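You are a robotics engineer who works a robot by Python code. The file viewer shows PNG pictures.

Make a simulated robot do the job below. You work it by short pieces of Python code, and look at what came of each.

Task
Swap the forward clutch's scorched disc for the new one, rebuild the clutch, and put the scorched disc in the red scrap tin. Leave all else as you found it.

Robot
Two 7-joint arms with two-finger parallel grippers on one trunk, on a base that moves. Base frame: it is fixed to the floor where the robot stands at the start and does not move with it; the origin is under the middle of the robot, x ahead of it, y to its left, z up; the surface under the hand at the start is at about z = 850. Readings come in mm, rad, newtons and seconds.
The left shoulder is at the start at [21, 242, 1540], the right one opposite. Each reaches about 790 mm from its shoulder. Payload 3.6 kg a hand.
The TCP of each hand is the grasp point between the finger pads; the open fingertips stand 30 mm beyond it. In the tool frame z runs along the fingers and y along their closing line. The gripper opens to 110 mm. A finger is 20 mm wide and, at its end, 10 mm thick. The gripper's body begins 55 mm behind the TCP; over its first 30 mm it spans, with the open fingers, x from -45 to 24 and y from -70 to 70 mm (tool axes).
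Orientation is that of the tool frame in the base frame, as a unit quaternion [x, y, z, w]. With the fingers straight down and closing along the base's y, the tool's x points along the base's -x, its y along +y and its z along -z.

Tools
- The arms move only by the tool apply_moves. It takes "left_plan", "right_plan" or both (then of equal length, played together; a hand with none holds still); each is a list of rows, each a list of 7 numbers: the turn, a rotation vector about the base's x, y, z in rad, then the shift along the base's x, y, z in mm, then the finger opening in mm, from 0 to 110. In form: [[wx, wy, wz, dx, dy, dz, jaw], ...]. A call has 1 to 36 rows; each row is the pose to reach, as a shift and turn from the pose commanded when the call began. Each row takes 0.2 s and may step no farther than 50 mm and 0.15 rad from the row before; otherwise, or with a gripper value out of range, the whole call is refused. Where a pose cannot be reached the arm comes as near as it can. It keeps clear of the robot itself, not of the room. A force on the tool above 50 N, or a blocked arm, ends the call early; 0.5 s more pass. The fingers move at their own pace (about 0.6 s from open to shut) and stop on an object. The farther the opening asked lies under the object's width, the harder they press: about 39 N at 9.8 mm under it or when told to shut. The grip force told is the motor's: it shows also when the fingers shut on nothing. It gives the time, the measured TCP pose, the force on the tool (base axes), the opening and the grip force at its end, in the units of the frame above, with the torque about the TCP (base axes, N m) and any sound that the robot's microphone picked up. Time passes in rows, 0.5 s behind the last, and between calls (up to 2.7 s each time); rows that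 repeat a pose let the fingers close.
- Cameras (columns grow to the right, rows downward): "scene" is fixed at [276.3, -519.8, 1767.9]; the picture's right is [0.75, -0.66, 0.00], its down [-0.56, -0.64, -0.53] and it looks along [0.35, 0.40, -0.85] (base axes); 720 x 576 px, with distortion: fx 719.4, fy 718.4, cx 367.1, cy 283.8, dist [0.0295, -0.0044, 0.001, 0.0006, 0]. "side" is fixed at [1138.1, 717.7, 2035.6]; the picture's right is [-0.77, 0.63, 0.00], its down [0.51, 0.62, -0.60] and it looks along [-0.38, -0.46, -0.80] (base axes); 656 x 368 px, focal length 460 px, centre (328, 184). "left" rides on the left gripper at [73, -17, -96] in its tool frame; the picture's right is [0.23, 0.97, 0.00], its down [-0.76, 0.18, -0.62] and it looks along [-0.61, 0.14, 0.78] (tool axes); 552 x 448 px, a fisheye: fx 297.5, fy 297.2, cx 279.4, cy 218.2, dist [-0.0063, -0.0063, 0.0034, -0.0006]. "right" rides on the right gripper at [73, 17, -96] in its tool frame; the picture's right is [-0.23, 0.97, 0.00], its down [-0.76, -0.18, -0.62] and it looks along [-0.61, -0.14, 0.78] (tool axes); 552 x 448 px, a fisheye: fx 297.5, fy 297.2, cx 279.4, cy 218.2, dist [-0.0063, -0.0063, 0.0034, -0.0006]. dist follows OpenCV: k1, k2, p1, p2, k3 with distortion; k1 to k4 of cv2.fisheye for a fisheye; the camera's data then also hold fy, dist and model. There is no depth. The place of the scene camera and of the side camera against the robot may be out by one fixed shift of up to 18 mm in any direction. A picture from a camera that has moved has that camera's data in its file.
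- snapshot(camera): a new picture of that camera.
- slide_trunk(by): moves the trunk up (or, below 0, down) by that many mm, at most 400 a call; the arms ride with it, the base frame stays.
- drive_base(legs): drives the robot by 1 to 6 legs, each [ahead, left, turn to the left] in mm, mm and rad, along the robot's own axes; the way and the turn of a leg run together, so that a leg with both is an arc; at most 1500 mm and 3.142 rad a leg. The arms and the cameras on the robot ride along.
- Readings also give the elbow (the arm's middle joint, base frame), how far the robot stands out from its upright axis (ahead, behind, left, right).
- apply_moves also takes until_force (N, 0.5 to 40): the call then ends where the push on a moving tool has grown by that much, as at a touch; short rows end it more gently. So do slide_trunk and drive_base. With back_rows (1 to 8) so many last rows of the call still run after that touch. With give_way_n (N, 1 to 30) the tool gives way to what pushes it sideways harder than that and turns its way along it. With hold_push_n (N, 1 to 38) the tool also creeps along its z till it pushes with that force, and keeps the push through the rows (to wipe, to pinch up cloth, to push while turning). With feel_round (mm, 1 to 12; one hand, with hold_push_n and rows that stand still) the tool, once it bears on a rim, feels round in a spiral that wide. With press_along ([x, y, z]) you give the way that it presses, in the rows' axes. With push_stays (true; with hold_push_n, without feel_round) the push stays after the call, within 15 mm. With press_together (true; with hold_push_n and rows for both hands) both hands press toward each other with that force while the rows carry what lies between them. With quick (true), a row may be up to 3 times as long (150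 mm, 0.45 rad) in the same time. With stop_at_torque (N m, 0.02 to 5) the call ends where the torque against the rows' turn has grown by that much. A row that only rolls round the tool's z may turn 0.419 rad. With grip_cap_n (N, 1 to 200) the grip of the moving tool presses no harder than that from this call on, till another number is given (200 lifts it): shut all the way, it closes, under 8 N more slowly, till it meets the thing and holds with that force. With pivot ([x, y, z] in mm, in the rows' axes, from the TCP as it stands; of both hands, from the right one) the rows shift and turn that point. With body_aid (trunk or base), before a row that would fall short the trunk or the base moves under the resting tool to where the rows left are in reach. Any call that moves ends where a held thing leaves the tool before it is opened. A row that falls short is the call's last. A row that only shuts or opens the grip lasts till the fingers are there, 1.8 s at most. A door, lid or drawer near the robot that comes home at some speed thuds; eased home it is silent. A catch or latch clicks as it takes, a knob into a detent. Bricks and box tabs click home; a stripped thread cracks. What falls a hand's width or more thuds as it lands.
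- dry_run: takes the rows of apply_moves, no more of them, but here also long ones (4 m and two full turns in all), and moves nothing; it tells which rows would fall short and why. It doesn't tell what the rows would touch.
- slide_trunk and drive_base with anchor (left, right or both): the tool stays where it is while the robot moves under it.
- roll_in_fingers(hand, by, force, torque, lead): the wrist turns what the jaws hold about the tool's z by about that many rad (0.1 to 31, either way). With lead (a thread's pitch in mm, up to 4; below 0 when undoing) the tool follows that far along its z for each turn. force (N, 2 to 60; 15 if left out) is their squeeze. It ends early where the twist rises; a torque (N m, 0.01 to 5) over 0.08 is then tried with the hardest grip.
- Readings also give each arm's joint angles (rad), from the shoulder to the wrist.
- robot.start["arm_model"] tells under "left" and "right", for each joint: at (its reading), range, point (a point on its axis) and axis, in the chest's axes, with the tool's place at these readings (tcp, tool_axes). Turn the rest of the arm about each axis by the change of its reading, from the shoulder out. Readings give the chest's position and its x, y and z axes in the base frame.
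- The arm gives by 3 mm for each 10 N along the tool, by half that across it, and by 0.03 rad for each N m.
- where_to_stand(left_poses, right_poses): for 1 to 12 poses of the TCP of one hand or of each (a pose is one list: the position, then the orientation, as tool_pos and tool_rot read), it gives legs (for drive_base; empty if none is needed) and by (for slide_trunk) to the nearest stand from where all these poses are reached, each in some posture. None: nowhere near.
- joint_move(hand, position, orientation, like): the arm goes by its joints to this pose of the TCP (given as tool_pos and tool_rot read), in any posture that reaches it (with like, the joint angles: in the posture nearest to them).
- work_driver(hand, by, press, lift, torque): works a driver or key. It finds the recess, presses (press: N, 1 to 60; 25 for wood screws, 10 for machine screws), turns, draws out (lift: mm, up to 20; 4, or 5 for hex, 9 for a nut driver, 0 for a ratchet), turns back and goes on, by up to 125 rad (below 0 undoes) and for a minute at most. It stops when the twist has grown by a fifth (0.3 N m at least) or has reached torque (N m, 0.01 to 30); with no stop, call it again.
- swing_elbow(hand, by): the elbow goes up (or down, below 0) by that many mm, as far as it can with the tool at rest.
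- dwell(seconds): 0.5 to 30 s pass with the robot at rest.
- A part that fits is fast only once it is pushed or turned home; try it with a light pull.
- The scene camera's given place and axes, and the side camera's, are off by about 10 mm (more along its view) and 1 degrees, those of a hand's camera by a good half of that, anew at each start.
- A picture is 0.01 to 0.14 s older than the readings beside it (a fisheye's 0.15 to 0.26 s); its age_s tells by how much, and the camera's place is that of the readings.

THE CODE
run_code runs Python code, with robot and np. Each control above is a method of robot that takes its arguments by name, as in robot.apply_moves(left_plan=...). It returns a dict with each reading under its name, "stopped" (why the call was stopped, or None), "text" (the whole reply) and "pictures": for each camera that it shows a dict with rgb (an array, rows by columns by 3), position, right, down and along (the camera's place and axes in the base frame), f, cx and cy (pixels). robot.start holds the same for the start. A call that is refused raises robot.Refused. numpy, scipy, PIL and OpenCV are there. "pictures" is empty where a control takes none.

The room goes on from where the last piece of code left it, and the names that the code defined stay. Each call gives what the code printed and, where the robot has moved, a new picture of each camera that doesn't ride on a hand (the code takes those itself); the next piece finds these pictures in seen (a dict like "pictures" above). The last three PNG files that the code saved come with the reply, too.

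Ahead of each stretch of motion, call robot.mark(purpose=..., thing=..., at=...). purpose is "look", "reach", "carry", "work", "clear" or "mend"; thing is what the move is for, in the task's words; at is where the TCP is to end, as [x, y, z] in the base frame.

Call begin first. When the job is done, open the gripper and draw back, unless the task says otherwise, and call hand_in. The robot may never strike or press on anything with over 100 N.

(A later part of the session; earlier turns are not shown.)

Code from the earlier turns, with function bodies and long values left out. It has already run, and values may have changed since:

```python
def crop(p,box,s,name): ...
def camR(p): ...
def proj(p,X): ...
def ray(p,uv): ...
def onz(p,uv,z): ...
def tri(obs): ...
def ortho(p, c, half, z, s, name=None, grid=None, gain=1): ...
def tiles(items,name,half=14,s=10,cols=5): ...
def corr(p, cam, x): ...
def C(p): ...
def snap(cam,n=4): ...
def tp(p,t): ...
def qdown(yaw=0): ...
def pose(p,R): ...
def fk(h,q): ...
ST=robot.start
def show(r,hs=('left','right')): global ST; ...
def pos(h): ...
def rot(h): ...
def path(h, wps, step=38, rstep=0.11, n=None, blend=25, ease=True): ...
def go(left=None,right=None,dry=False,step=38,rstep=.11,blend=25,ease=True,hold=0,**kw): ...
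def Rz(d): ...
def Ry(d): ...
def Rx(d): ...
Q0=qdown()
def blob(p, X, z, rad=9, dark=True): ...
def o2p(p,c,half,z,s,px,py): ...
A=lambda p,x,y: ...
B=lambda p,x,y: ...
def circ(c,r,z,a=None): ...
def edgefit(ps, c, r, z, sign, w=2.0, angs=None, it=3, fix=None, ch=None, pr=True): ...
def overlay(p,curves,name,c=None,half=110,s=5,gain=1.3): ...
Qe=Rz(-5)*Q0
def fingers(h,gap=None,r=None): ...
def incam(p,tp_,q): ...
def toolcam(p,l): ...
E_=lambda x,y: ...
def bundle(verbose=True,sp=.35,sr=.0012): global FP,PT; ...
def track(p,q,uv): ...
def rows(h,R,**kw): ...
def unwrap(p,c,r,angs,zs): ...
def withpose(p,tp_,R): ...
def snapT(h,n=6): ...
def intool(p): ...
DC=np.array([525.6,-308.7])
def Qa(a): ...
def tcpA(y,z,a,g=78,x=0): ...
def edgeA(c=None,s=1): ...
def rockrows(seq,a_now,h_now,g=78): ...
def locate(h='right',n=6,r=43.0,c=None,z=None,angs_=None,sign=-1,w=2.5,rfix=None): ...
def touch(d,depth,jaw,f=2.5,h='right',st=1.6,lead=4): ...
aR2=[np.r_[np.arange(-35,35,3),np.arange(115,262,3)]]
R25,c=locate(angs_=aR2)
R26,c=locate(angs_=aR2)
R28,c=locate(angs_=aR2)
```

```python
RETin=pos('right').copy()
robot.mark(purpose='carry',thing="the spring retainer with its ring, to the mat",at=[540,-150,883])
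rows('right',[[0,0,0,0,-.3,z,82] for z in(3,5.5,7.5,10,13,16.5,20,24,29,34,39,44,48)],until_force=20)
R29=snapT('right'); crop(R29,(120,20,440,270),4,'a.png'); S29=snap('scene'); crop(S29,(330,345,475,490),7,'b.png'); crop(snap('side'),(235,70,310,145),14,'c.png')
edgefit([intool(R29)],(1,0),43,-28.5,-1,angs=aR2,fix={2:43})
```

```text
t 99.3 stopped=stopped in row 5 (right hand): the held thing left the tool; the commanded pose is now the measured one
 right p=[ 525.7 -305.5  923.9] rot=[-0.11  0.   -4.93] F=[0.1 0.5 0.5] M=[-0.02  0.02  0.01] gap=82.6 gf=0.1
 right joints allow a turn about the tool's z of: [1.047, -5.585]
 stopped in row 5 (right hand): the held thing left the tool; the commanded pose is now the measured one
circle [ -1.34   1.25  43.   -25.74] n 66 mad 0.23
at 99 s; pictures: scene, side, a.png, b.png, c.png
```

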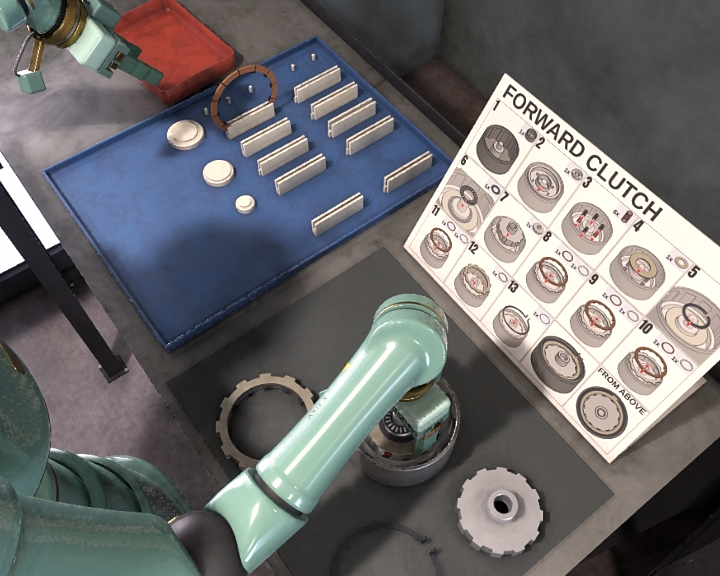

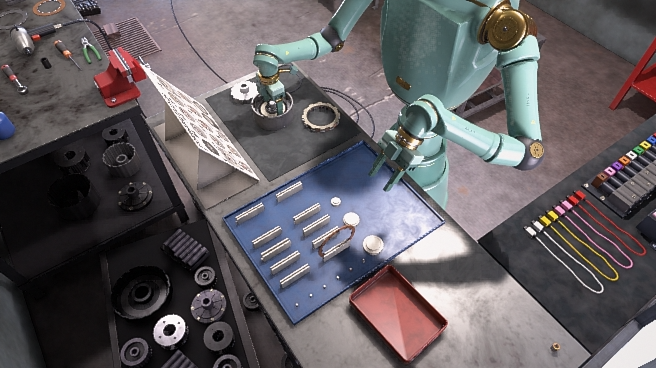

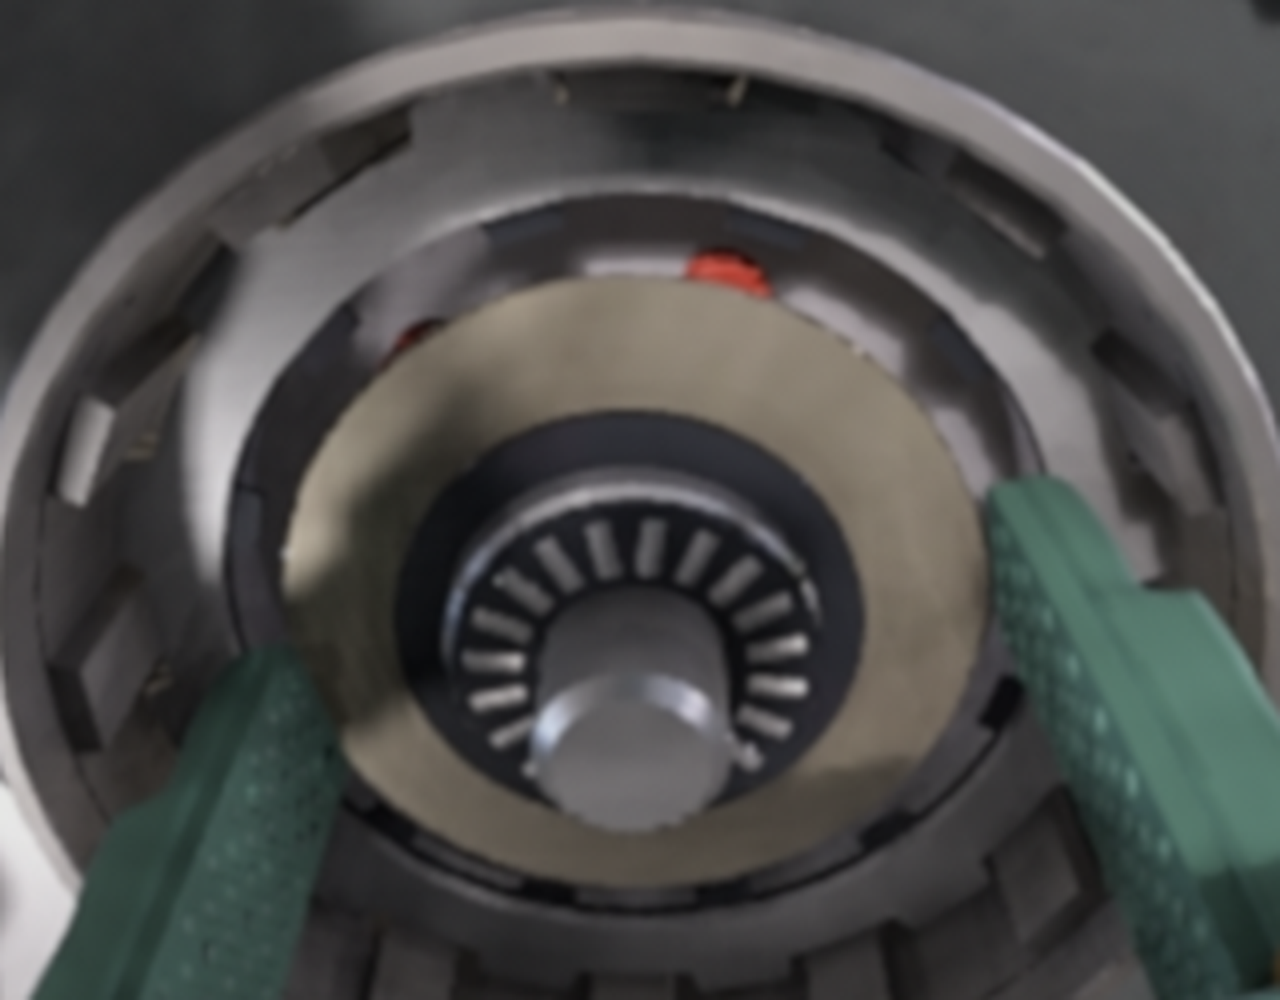

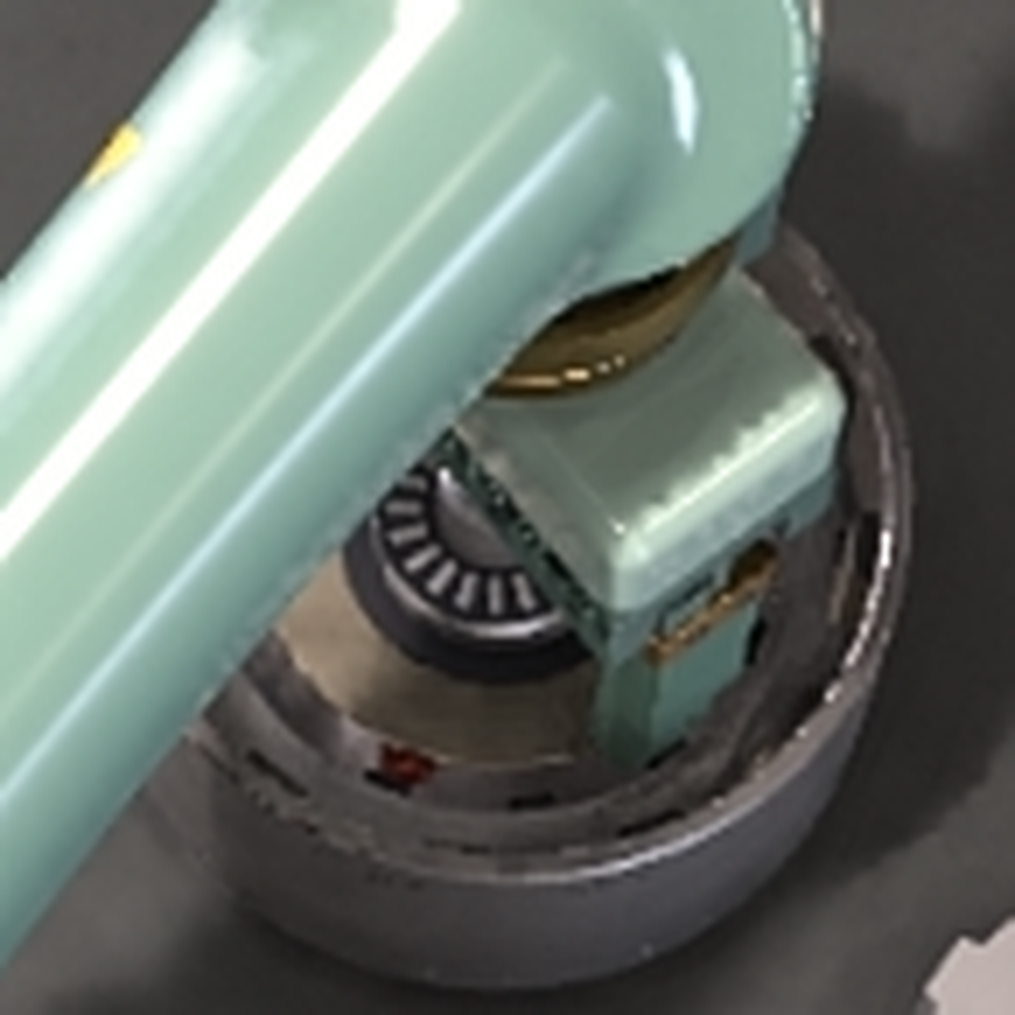

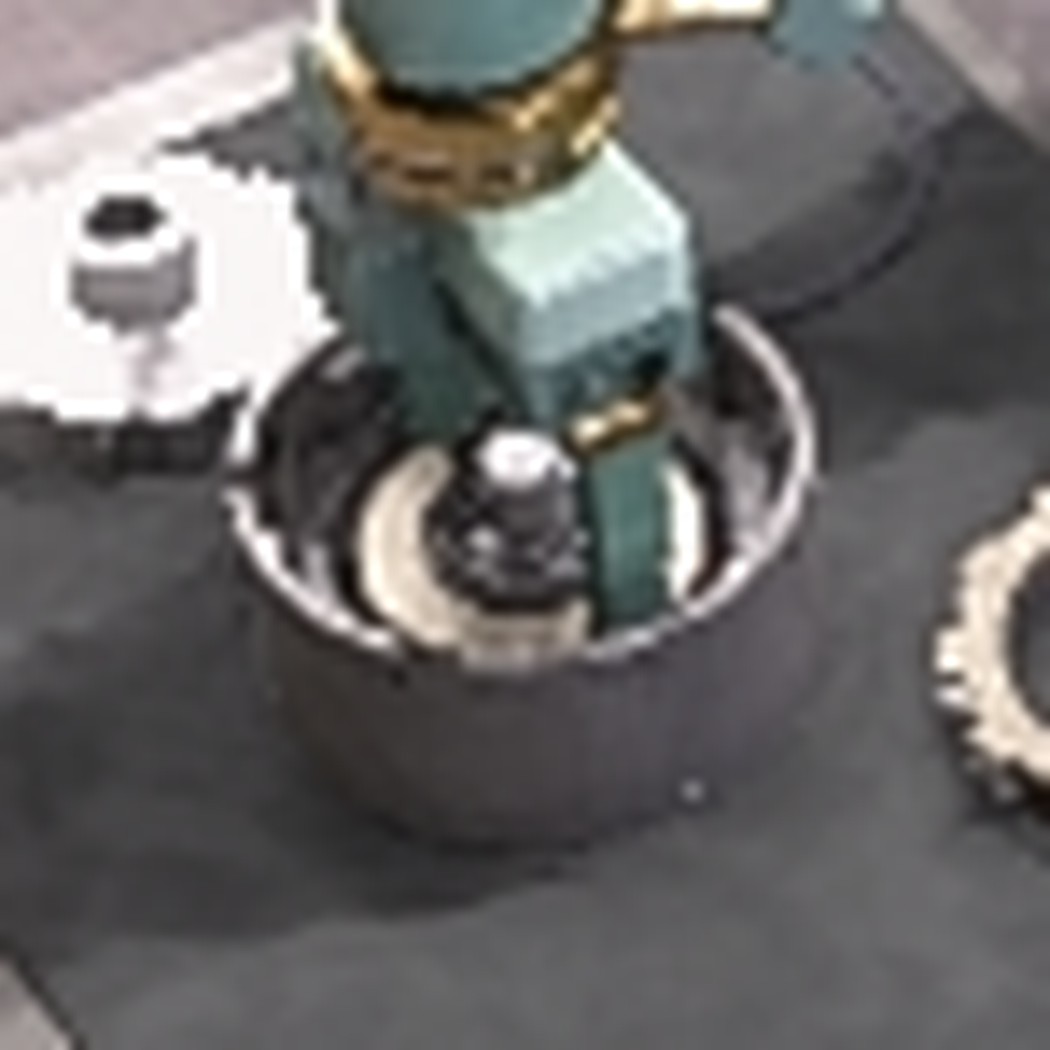

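```python
def drum(p,z=918.8):
    a=edgefit([p],DC+[.5,0],68,z,+1,angs=[np.arange(122,262,2)],fix={2:67.8},w=3.5,pr=False); return np.array([a[0],a[1],a[3]])
print(drum(R29)-pos('right'))
R29,c=locate(angs_=aR2); d=c-pos('right'); print(d)
robot.mark(purpose='mend',thing="take the small snap ring right off",at=[525.8,-308,921])
rows('right',[[0,0,0,d[0],d[1],0,68]])
touch((0,0),6,68,st=1.3)
rows('right',[[0,0,0,0,0,0,40]])
SMin=pos('right').copy(); R30=snapT('right'); print(drum(R30)-pos('right'))
r=rows('right',[[0,0,0,0,0,z,40] for z in(1.5,3,4.5,6,8,10,13,16)],until_force=18)
```

```text
[ 0.2  -1.92 -4.54]
circle [ 526.27 -307.13   43.    891.65] n 70 mad 0.18
[  0.57  -1.63 -32.25]
t 100.0 stopped=None
 right p=[ 525.7 -308.2  923.1] rot=[ 0.    0.11 -4.93] F=[-0.1  0.2 -0.2] M=[-0.01 -0.03  0.06] gap=67.7 gf=0.0
 right joints allow a turn about the tool's z of: [1.047, -5.585]
t 101.3 stopped=stopped in row 4 (right hand): the force on the tool changed by as much as was asked; the commanded pose now lies on the row's line, as far along as the tool got
 right p=[ 526.5 -307.6  921.2] rot=[ 0.    0.11 -4.81] F=[-0.6  0.1  0.8] M=[ 0.04  0.04 -0.01] gap=67.6 gf=0.1
 right joints allow a turn about the tool's z of: [1.047, -5.585]
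 stopped in row 4 (right hand): the force on the tool changed by as much as was asked; the commanded pose now lies on the row's line, as far along as the tool got
t 102.2 stopped=None
 right p=[ 526.3 -308.1  921.2] rot=[ 0.    0.11 -4.81] F=[ 0.3 -0.3  1.9] M=[ 0.04 -0.02 -0.01] gap=55.1 gf=38.9
 left_mean force: [0.18, -0.06, 0.12]
 right_mean force: [0.5, 0.57, 1.3]
 right joints allow a turn about the tool's z of: [1.047, -5.585]
[-0.77  0.28 -1.95]
t 104.3 stopped=None
 right p=[ 525.9 -308.8  936.1] rot=[ 0.    0.11 -4.93] F=[-0.5  0.7  0.5] M=[ 0.02 -0.01 -0.02] gap=55.1 gf=38.9
 right joints allow a turn about the tool's z of: [1.222, -5.585]
at 104 s; pictures: scene, side
```

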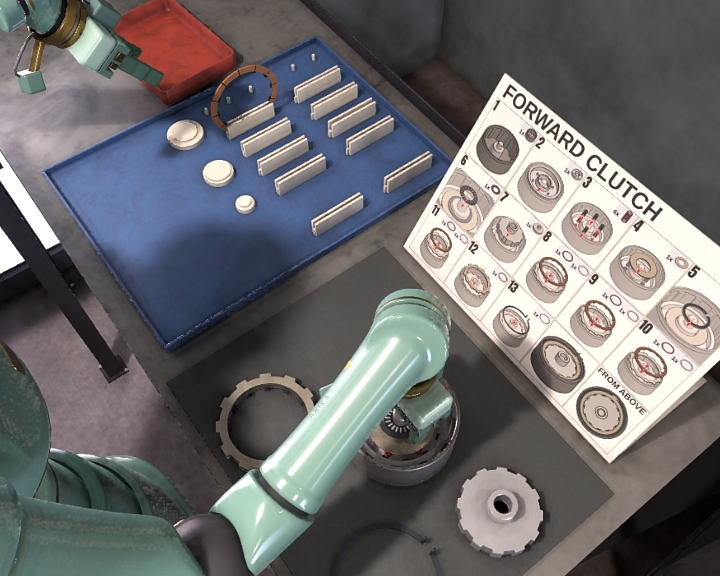

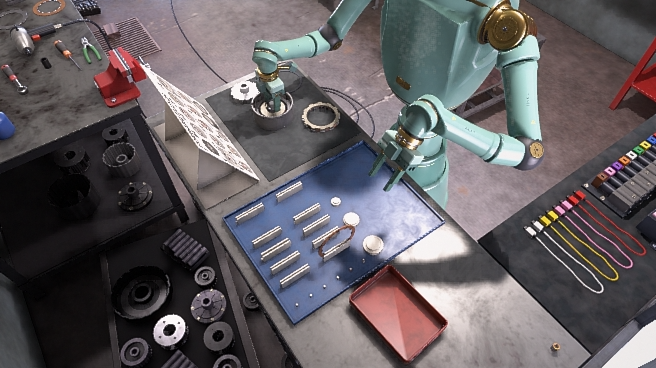

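```python
SM=np.array([387,-312.])
robot.mark(purpose='carry',thing="the small snap ring, to the mat",at=[387,-312,883])
w=[((524,-308.8,965),Qe,40),((420,-311,962),Qe,40),((*SM,935),Qe,40),((*SM,890),Qe,40)]
go(right=w,dry=True,step=32,blend=12)
```

```text
9 every row is in reach
at 104 s; pictures: scene, side
```

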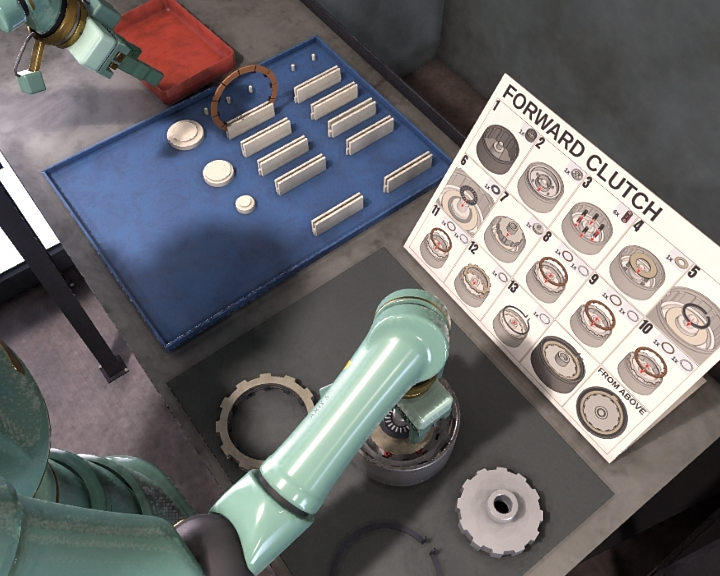

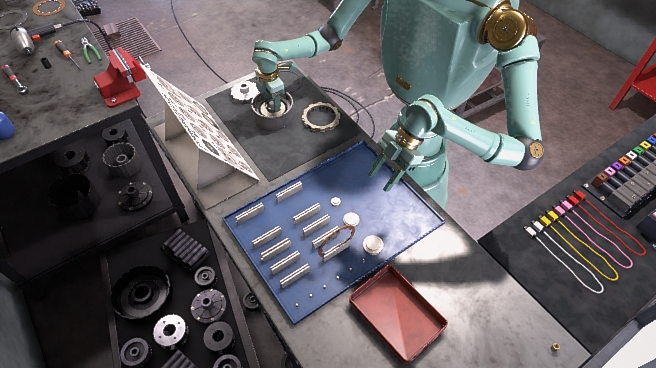

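```python
w=[((525,-308.8,969),Qe,40),((415,-311,963),Qe,40),((*SM,935),Qe,40),((*SM,889),Qe,40)]
go(right=w,step=27,blend=10)
touch((0,0),12,40,f=2.5,st=2)
SMpose=pos('right').copy(); R31=snapT('right'); S31=snap('scene',8)
crop(R31,(120,20,440,270),3,'a.png'); ortho(C(S31),DC,85,891.5,7,'b.png',10,gain=1.3)
```

```text
t 106.8 stopped=None
 right p=[ 387.3 -312.3  888.5] rot=[-0.11  0.11 -4.81] F=[ 0.   0.3 -0.2] M=[ 0.01 -0.02  0.02] gap=55.1 gf=39.2
 right joints allow a turn about the tool's z of: [1.047, -5.76]
t 108.3 stopped=stopped in row 5 (right hand): the force on the tool changed by as much as was asked; the commanded pose now lies on the row's line, as far along as the tool got
 right p=[ 387.9 -313.6  883.7] rot=[ 0.    0.11 -4.81] F=[-0.6 -0.1  1.3] M=[0.02 0.02 0.01] gap=55.1 gf=38.6
 right joints allow a turn about the tool's z of: [1.047, -5.76]
 stopped in row 5 (right hand): the force on the tool changed by as much as was asked; the commanded pose now lies on the row's line, as far along as the tool got
at 108 s; pictures: scene, side, a.png, b.png
```

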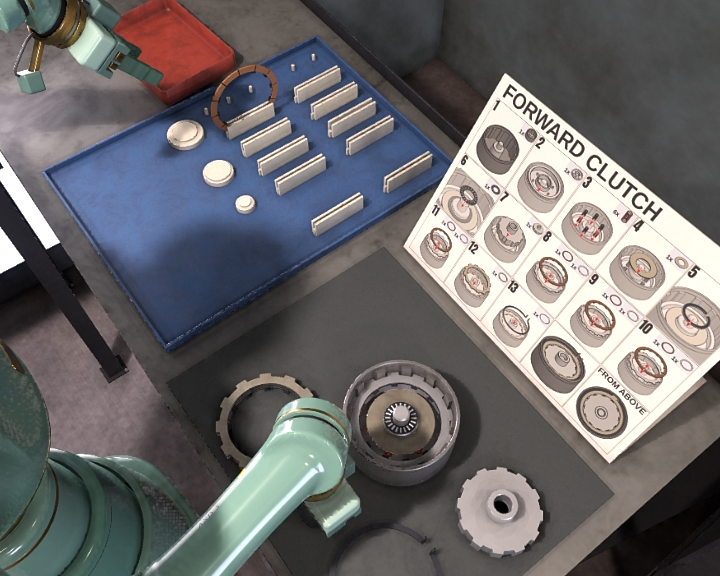

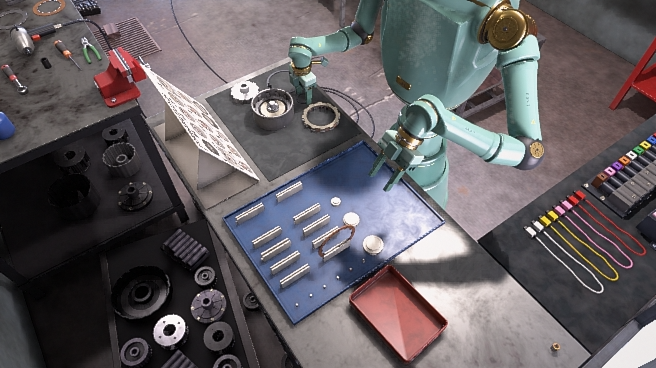

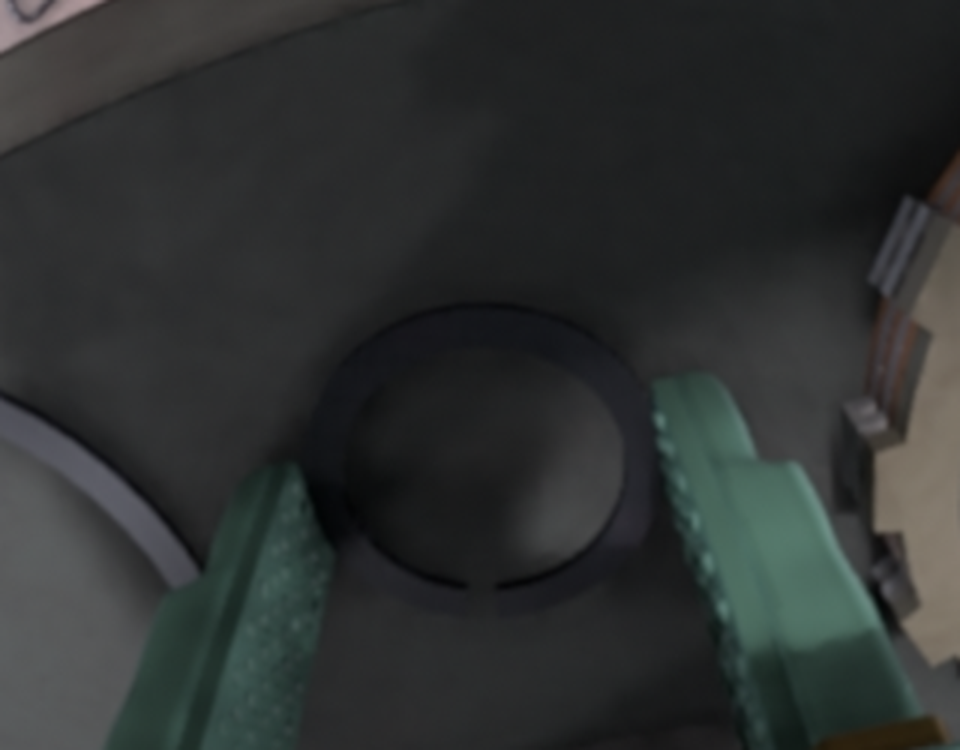

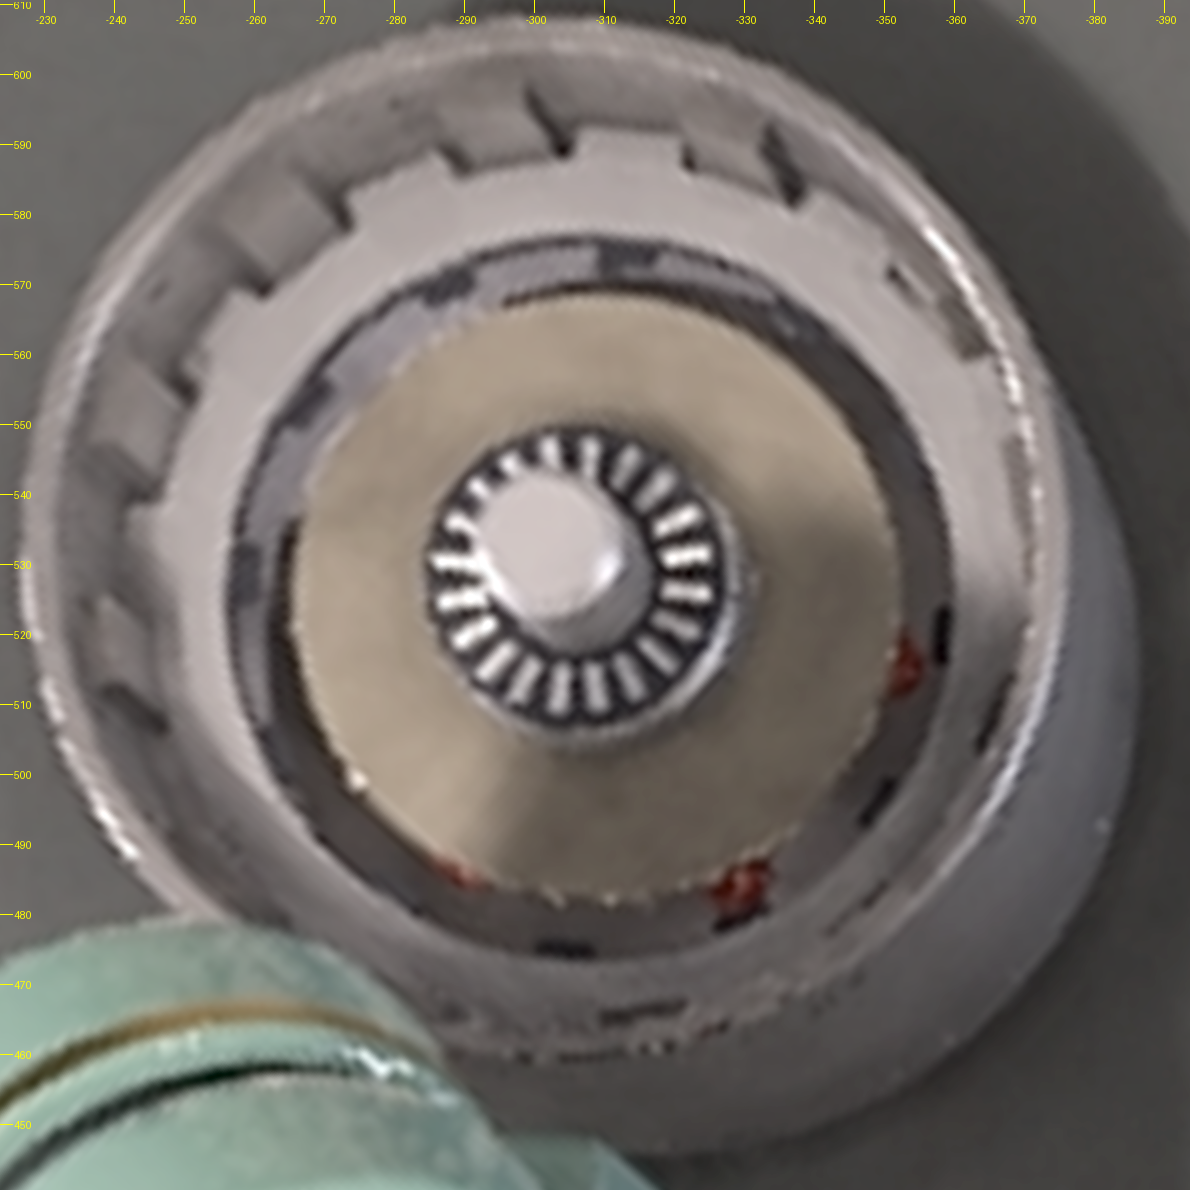

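```python
robot.mark(purpose='clear',thing="the small snap ring",at=[388,-313,930])
rows('right',[[0,0,0,0,0,0,66]])
robot.mark(purpose='reach',thing="the spring retainer",at=[525.7,-308.3,920])
w=[((388,-313,935),Qe,70),((415,-311,964),Qe,78),((522,-308.3,964),Qe,90),((525.7,-308.3,928),Qe,90)]
go(right=w,step=30,blend=12,hold=2)
R32,c=locate(angs_=aR2); print('ret',c-pos('right'),'drum',drum(R32)-pos('right'))
```

```text
t 108.8 stopped=None
 right p=[ 386.9 -312.7  883.8] rot=[ 0.    0.   -4.81] F=[-0.4 -0.7  1.4] M=[-0.04 -0.04  0.  ] gap=66.2 gf=0.0
 left_mean force: [0.07, 0.08, 0.11]
 right_mean force: [0.15, 0.27, 1.28]
 right joints allow a turn about the tool's z of: [1.047, -5.76]
t 111.3 stopped=None
 right p=[ 525.8 -308.2  926.9] rot=[ 0.23  0.11 -5.39] F=[ 0.8 -0.3 -0.1] M=[ 0.02  0.   -0.01] gap=90.1 gf=0.1
 left_mean force: [-0.3, -0.06, 0.04]
 right_mean force: [0.29, -0.55, -0.34]
 right joints allow a turn about the tool's z of: [1.047, -5.585]
circle [ 525.44 -308.97   43.    891.27] n 72 mad 0.17
ret [ -0.36  -0.77 -35.63] drum [-0.45 -1.12 -8.14]
at 111 s; pictures: scene, side
```

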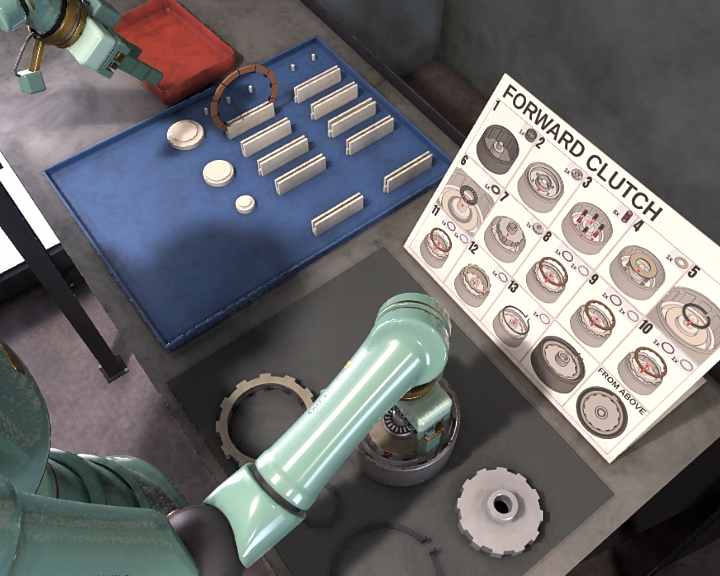

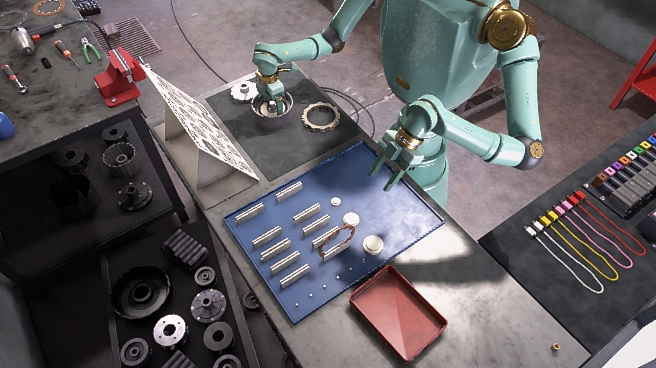

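```python
d=c-pos('right')
rows('right',[[0,0,0,d[0],d[1]-.2,-z,89] for z in(2.5,5,7.5,11,15,18.5,20.5,20.5,20.5)])
R33,c=locate(angs_=aR2); print('ret',c-pos('right'),'drum',drum(R33)-pos('right'))
ortho(C(intool(R33)),(0,0),62,-29,10,'a.png',5,gain=1.6)
```

```text
t 113.2 stopped=None
 right p=[ 524.9 -310.1  919.9] rot=[ 0.11 -0.69 -5.39] F=[-2.6 -1.8 28.4] M=[0.   0.13 0.03] gap=89.4 gf=0.1
 left_mean force: [-0.24, -0.09, -0.27]
 right_mean force: [-2.84, -1.14, 28.59]
 right joints allow a turn about the tool's z of: [1.047, -5.585]
circle [ 525.29 -308.99   43.    892.16] n 70 mad 0.28
ret [  0.39   1.11 -27.74] drum [ 0.33  0.18 -0.93]
at 113 s; pictures: scene, side, a.png
```

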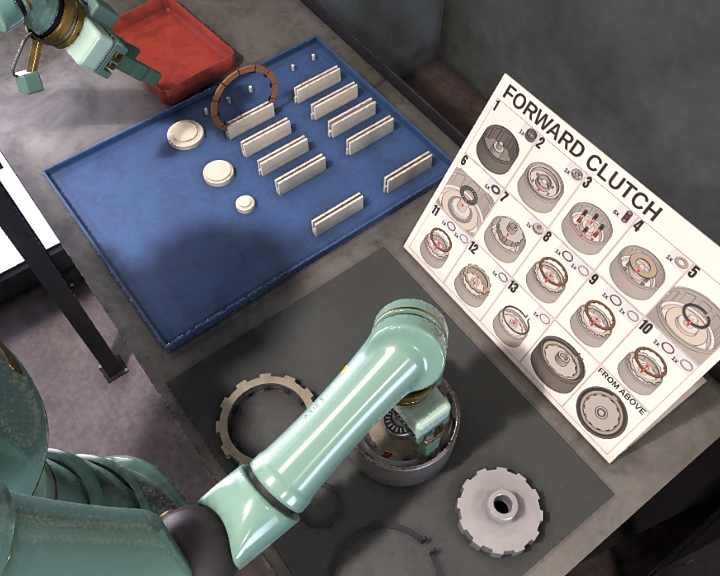

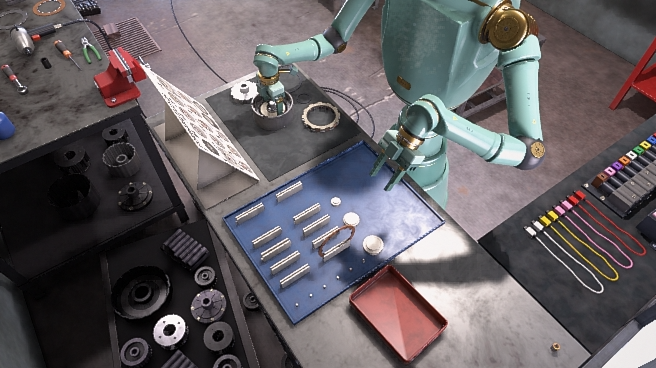

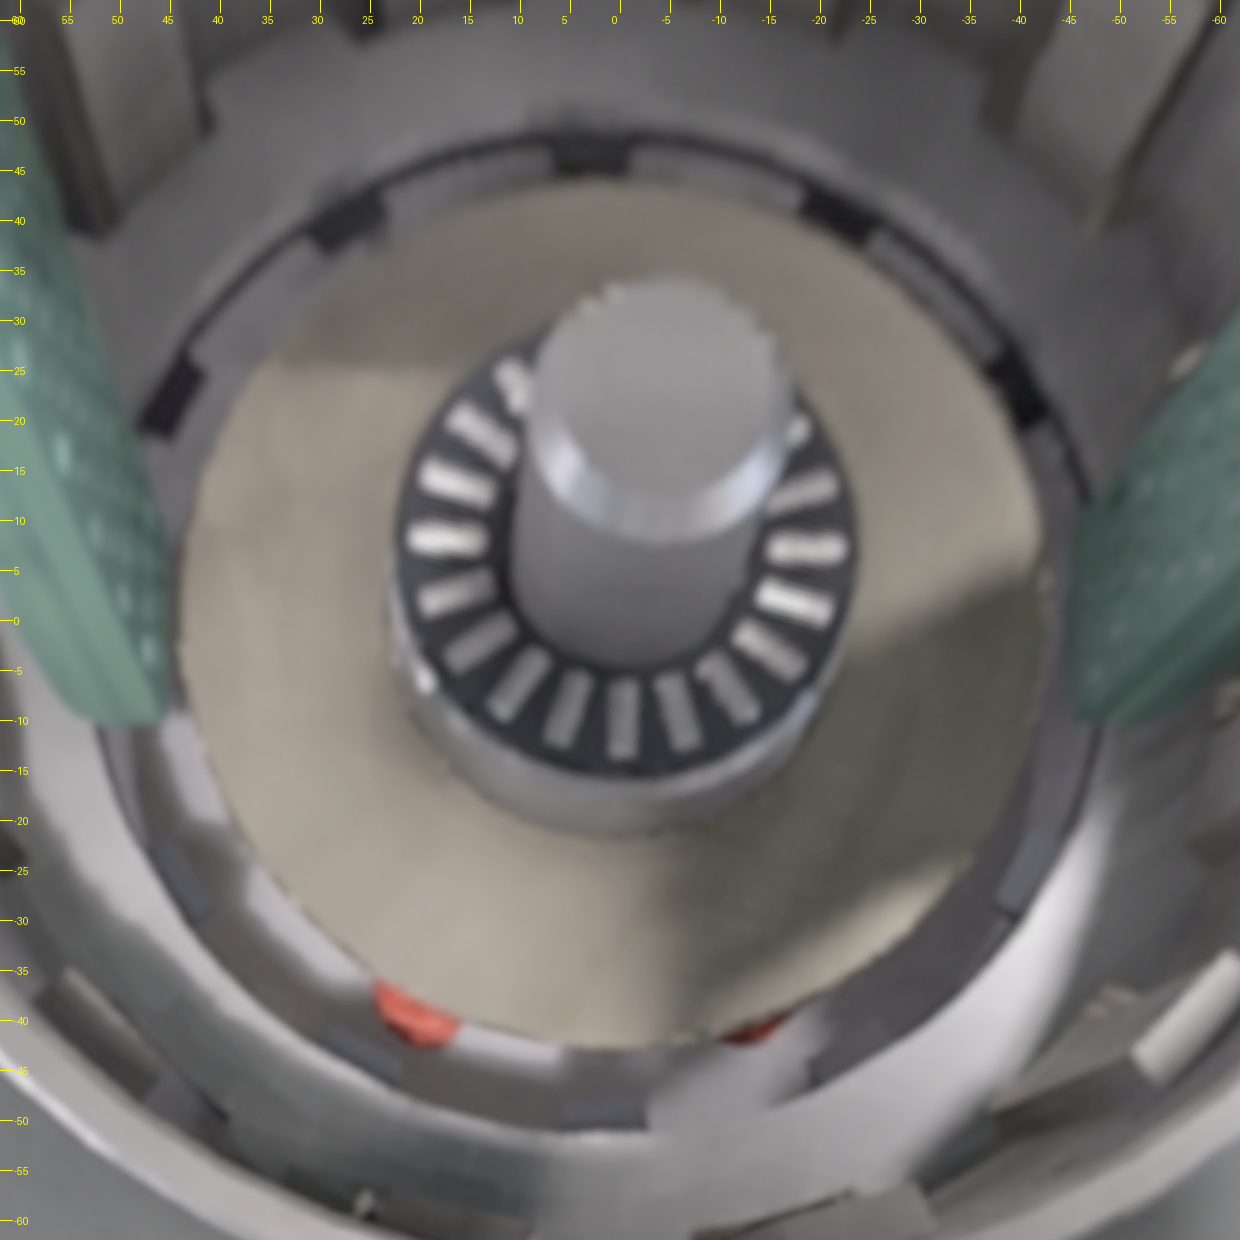

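```python
rows('right',[[0,0,0,0,0,0,86]])
rows('right',[[0,0,0,0,0,0,81.5]])
R34,c=locate(angs_=aR2); print('ret',c-pos('right'),'drum',drum(R34)-pos('right'))
robot.mark(purpose='carry',thing="the spring retainer, to the mat",at=[612,-215,883])
if ST['right_finger_force']>8:
    rows('right',[[0,0,0,0,-.5*min(1,z/13),z,81.5] for z in(4,8,11,13,14.5,16,17.5,19,21,23,25.5,28,28)])
    R35=snapT('right'); edgefit([intool(R35)],(0,0),43,-28.5,-1,angs=aR2,fix={2:43},w=3.5); print('drum',drum(R35)-pos('right')); crop(R35,(120,20,440,270),4,'a.png')
```

```text
t 113.8 stopped=None
 right p=[ 525.  -310.1  919.9] rot=[ 0.11 -0.57 -5.39] F=[-2.8 -1.8 28.4] M=[0.06 0.11 0.07] gap=89.2 gf=11.8
 left_mean force: [0.25, -0.07, -0.02]
 right_mean force: [-2.63, -1.24, 29.13]
 right joints allow a turn about the tool's z of: [1.047, -5.585]
t 114.5 stopped=None
 right p=[ 524.8 -309.6  919.4] rot=[-0.69 -0.57 -5.5 ] F=[-4.5  0.8 29. ] M=[-0.11  0.15  0.01] gap=84.8 gf=13.5
 left_mean force: [-0.03, 0.14, 0.11]
 right_mean force: [-2.61, -0.32, 28.65]
 right joints allow a turn about the tool's z of: [1.047, -5.585]
circle [ 525.43 -309.78   43.    891.89] n 71 mad 0.28
ret [  0.63  -0.18 -27.51] drum [ 0.46 -0.03  0.36]
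t 117.6 stopped=None
 right p=[ 525.8 -309.3  933.6] rot=[ 0.   -0.11 -5.5 ] F=[ 0.6 -0.4 -0.6] M=[ 0.   -0.02  0.  ] gap=84.8 gf=13.9
 right joints allow a turn about the tool's z of: [1.222, -5.585]
circle [  0.37   0.21  43.   -27.86] n 73 mad 0.19
drum [  0.93   0.34 -15.48]
at 118 s; pictures: scene, side, a.png
```

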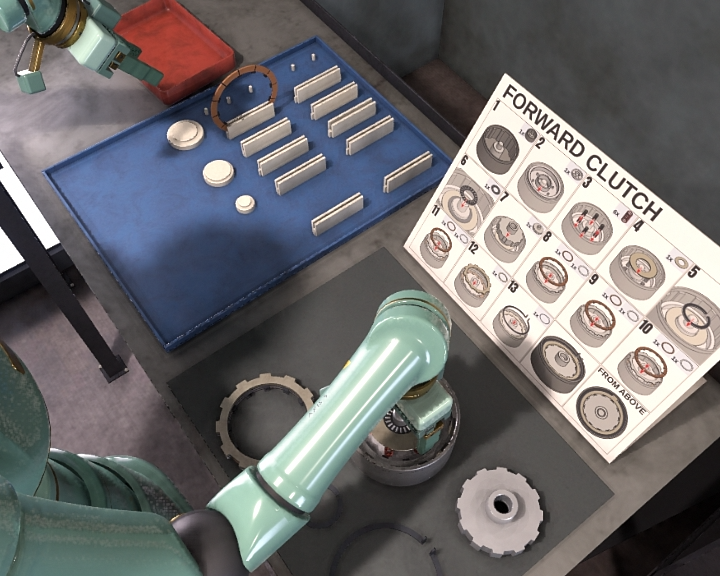

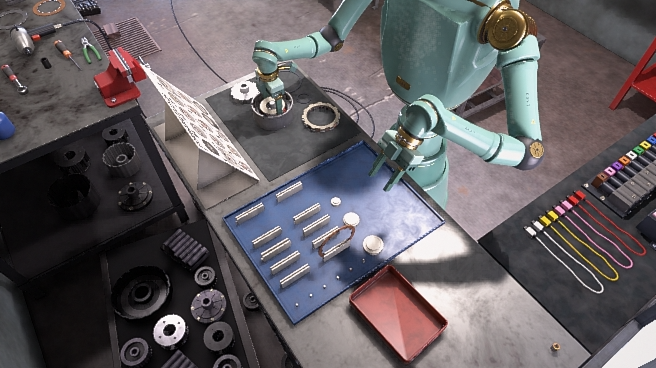

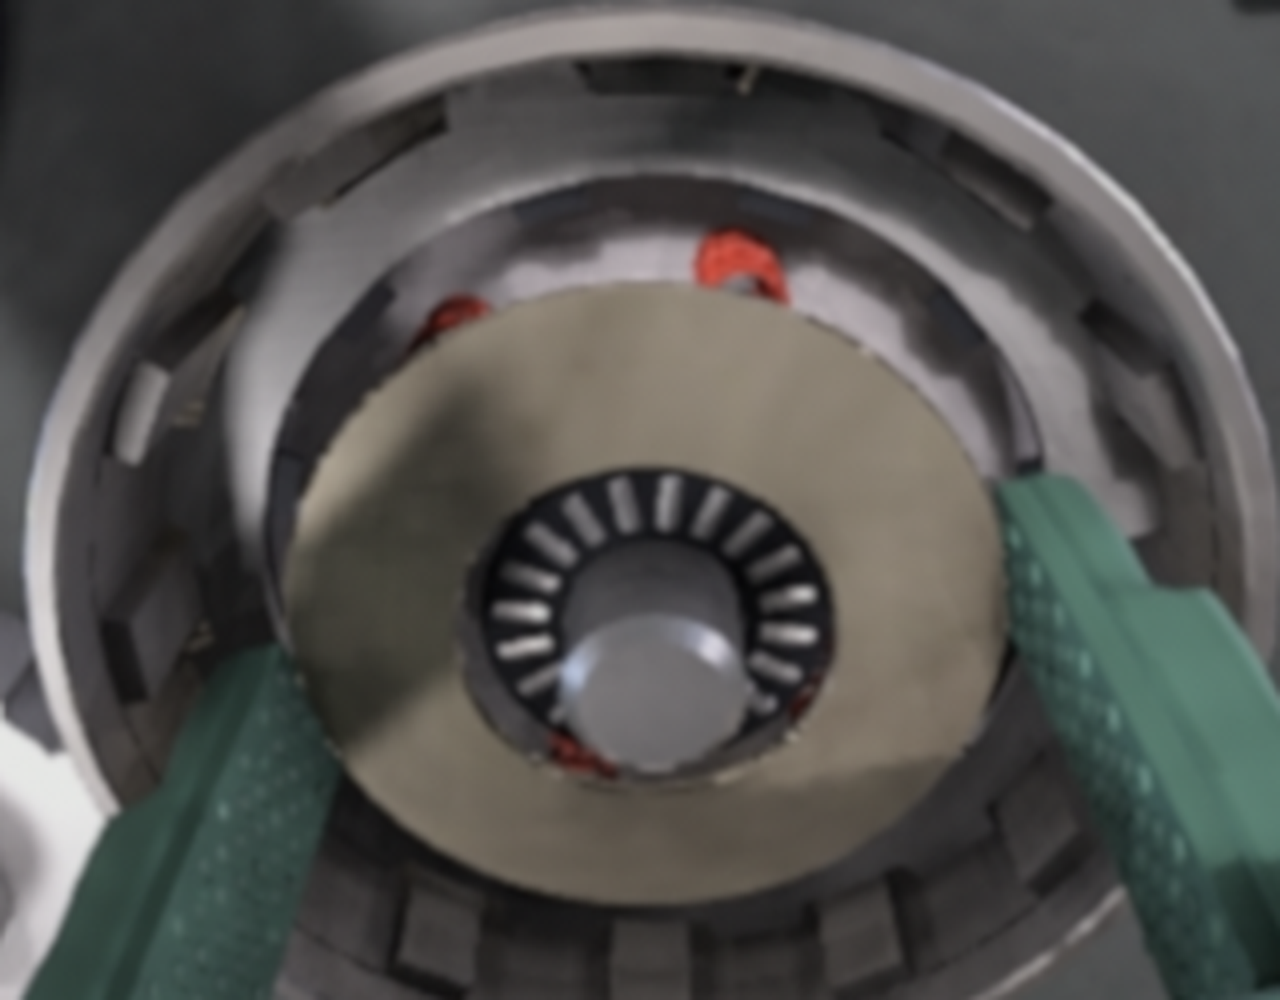

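```python
RT=np.array([612,-214.]); Qr=rot('right')
w=[((526,-309,966),Qr,81.5),((600,-226,962),Qr,81.5),((*RT,935),Qr,81.5),((*RT,890),Qr,81.5)]
go(right=w,dry=True,step=20,blend=9)
go(right=w,step=20,blend=9)
if not ST['stopped']:
    touch((0,0),12,81.5,f=2,st=1.5)
RTpose=pos('right').copy(); R36=snapT('right'); S36=snap('scene',8)
edgefit([intool(R36)],(0,0),43,-28.5,-1,angs=aR2,fix={2:43},w=3.5)
crop(R36,(120,20,440,270),3,'a.png'); ortho(C(S36),DC,85,889,7,'b.png',10,gain=1.3)
```

```text
13 every row is in reach
t 120.7 stopped=None
 right p=[ 612. -214.  891.] rot=[ 0.   -0.11 -5.39] F=[ 0.4 -0.6 -1. ] M=[-0.03 -0.02  0.  ] gap=84.8 gf=13.3
 right joints allow a turn about the tool's z of: [0.524, -5.76]
t 122.7 stopped=stopped in row 8 (right hand): the force on the tool changed by as much as was asked; the commanded pose now lies on the row's line, as far along as the tool got
 right p=[ 611.1 -213.7  883.5] rot=[-0.11 -0.11 -5.39] F=[-0.8 -0.4 -1.7] M=[-0.02 -0.02 -0.03] gap=84.8 gf=13.9
 right joints allow a turn about the tool's z of: [0.524, -5.76]
 stopped in row 8 (right hand): the force on the tool changed by as much as was asked; the commanded pose now lies on the row's line, as far along as the tool got
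circle [  0.32   0.45  43.   -27.4 ] n 72 mad 0.10
at 123 s; pictures: scene, side, a.png, b.png
```

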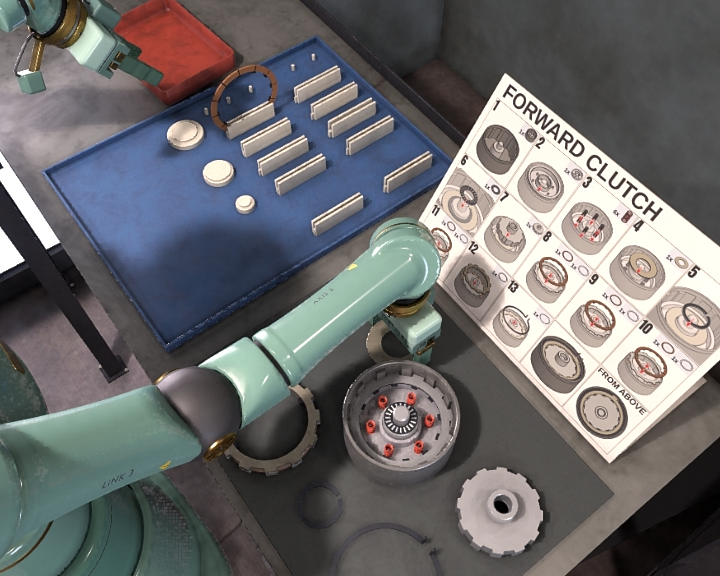

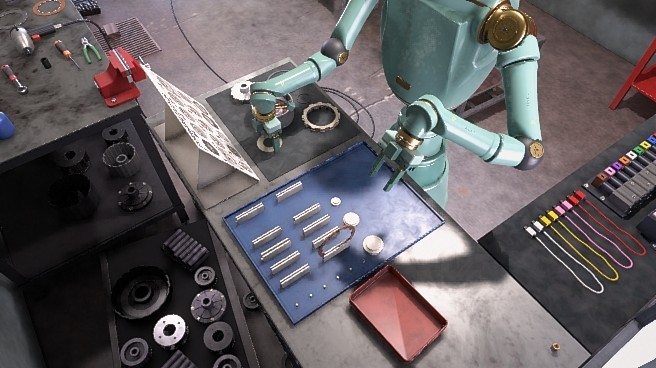

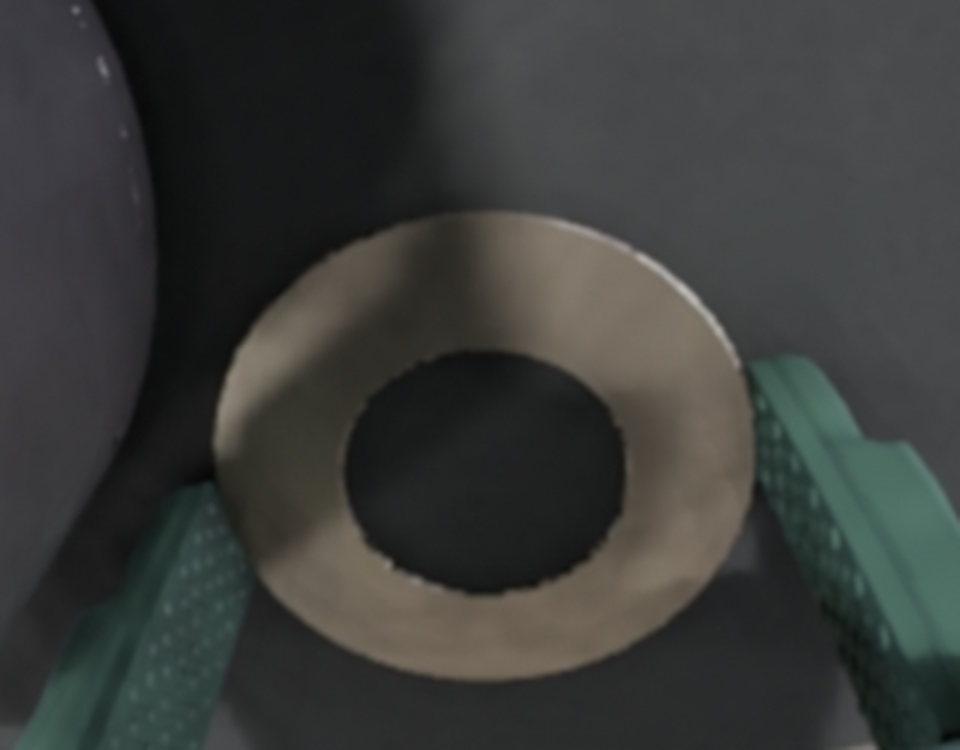

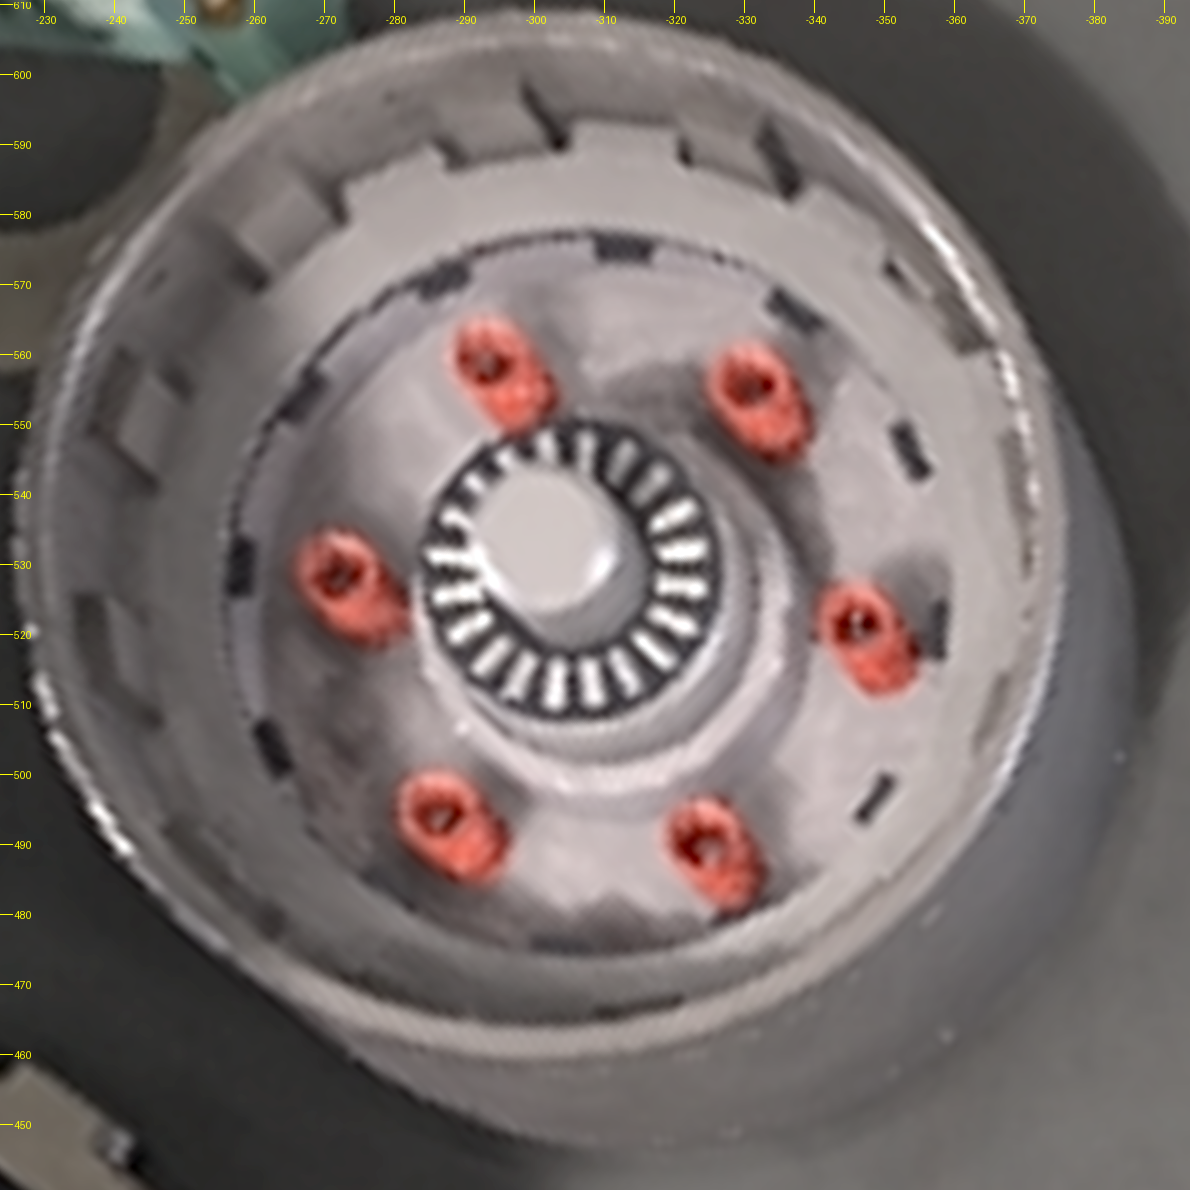

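```python
robot.mark(purpose='clear',thing="the spring retainer",at=[611,-214,930])
rows('right',[[0,0,0,0,0,0,94]])
Q25=Rz(25)*Q0
robot.mark(purpose='reach',thing="the scorched disc, from inside",at=[525.7,-308.5,915])
w=[((611,-213,930),Qe,94),((600,-225,966),Rz(0)*Q0,88),((530,-304,966),Rz(23)*Q0,70),((525.7,-308.5,929),Q25,70)]
go(right=w,dry=True,step=28,blend=11); go(right=w,step=28,blend=11,hold=2)
def drum(p,z=918.8,yaw=None,pr=False):
    if yaw is None: yaw=np.degrees((p['tR']*Q0.inv()).as_rotvec()[2])
    a=edgefit([p],DC+[.5,0],68,z,+1,angs=[np.arange(127,267,2)+yaw],fix={2:67.8},w=3.5,pr=pr); return np.array([a[0],a[1],a[3]])
R37=snapT('right'); c=drum(R37,pr=True); print(c-pos('right'))
ortho(C(R37),c,75,c[2]-31.5,8,'a.png',5,gain=1.5)
```

```text
t 123.2 stopped=None
 right p=[ 610.7 -213.6  883.2] rot=[ 0.    0.   -5.39] F=[ 0. -1.  1.] M=[ 0.03 -0.01  0.  ] gap=93.9 gf=0.0
 left_mean force: [-0.25, 0.18, -0.05]
 right_mean force: [-0.19, 0.23, 0.45]
 right joints allow a turn about the tool's z of: [0.524, -5.76]
10 every row is in reach
t 125.8 stopped=None
 right p=[ 527.3 -308.9  929.8] rot=[ 0.12 -0.12 25.54] F=[-0.1  0.5  0.1] M=[ 0.02  0.   -0.02] gap=69.7 gf=0.1
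 left_mean force: [0.35, 0.37, 0.0]
 right_mean force: [-0.27, 0.1, 0.13]
 right joints allow a turn about the tool's z of: [1.745, -5.061]
circle [ 525.88 -308.07   67.8   920.74] n 70 mad 0.25
[-1.42  0.83 -9.06]
at 126 s; pictures: scene, side, a.png
```

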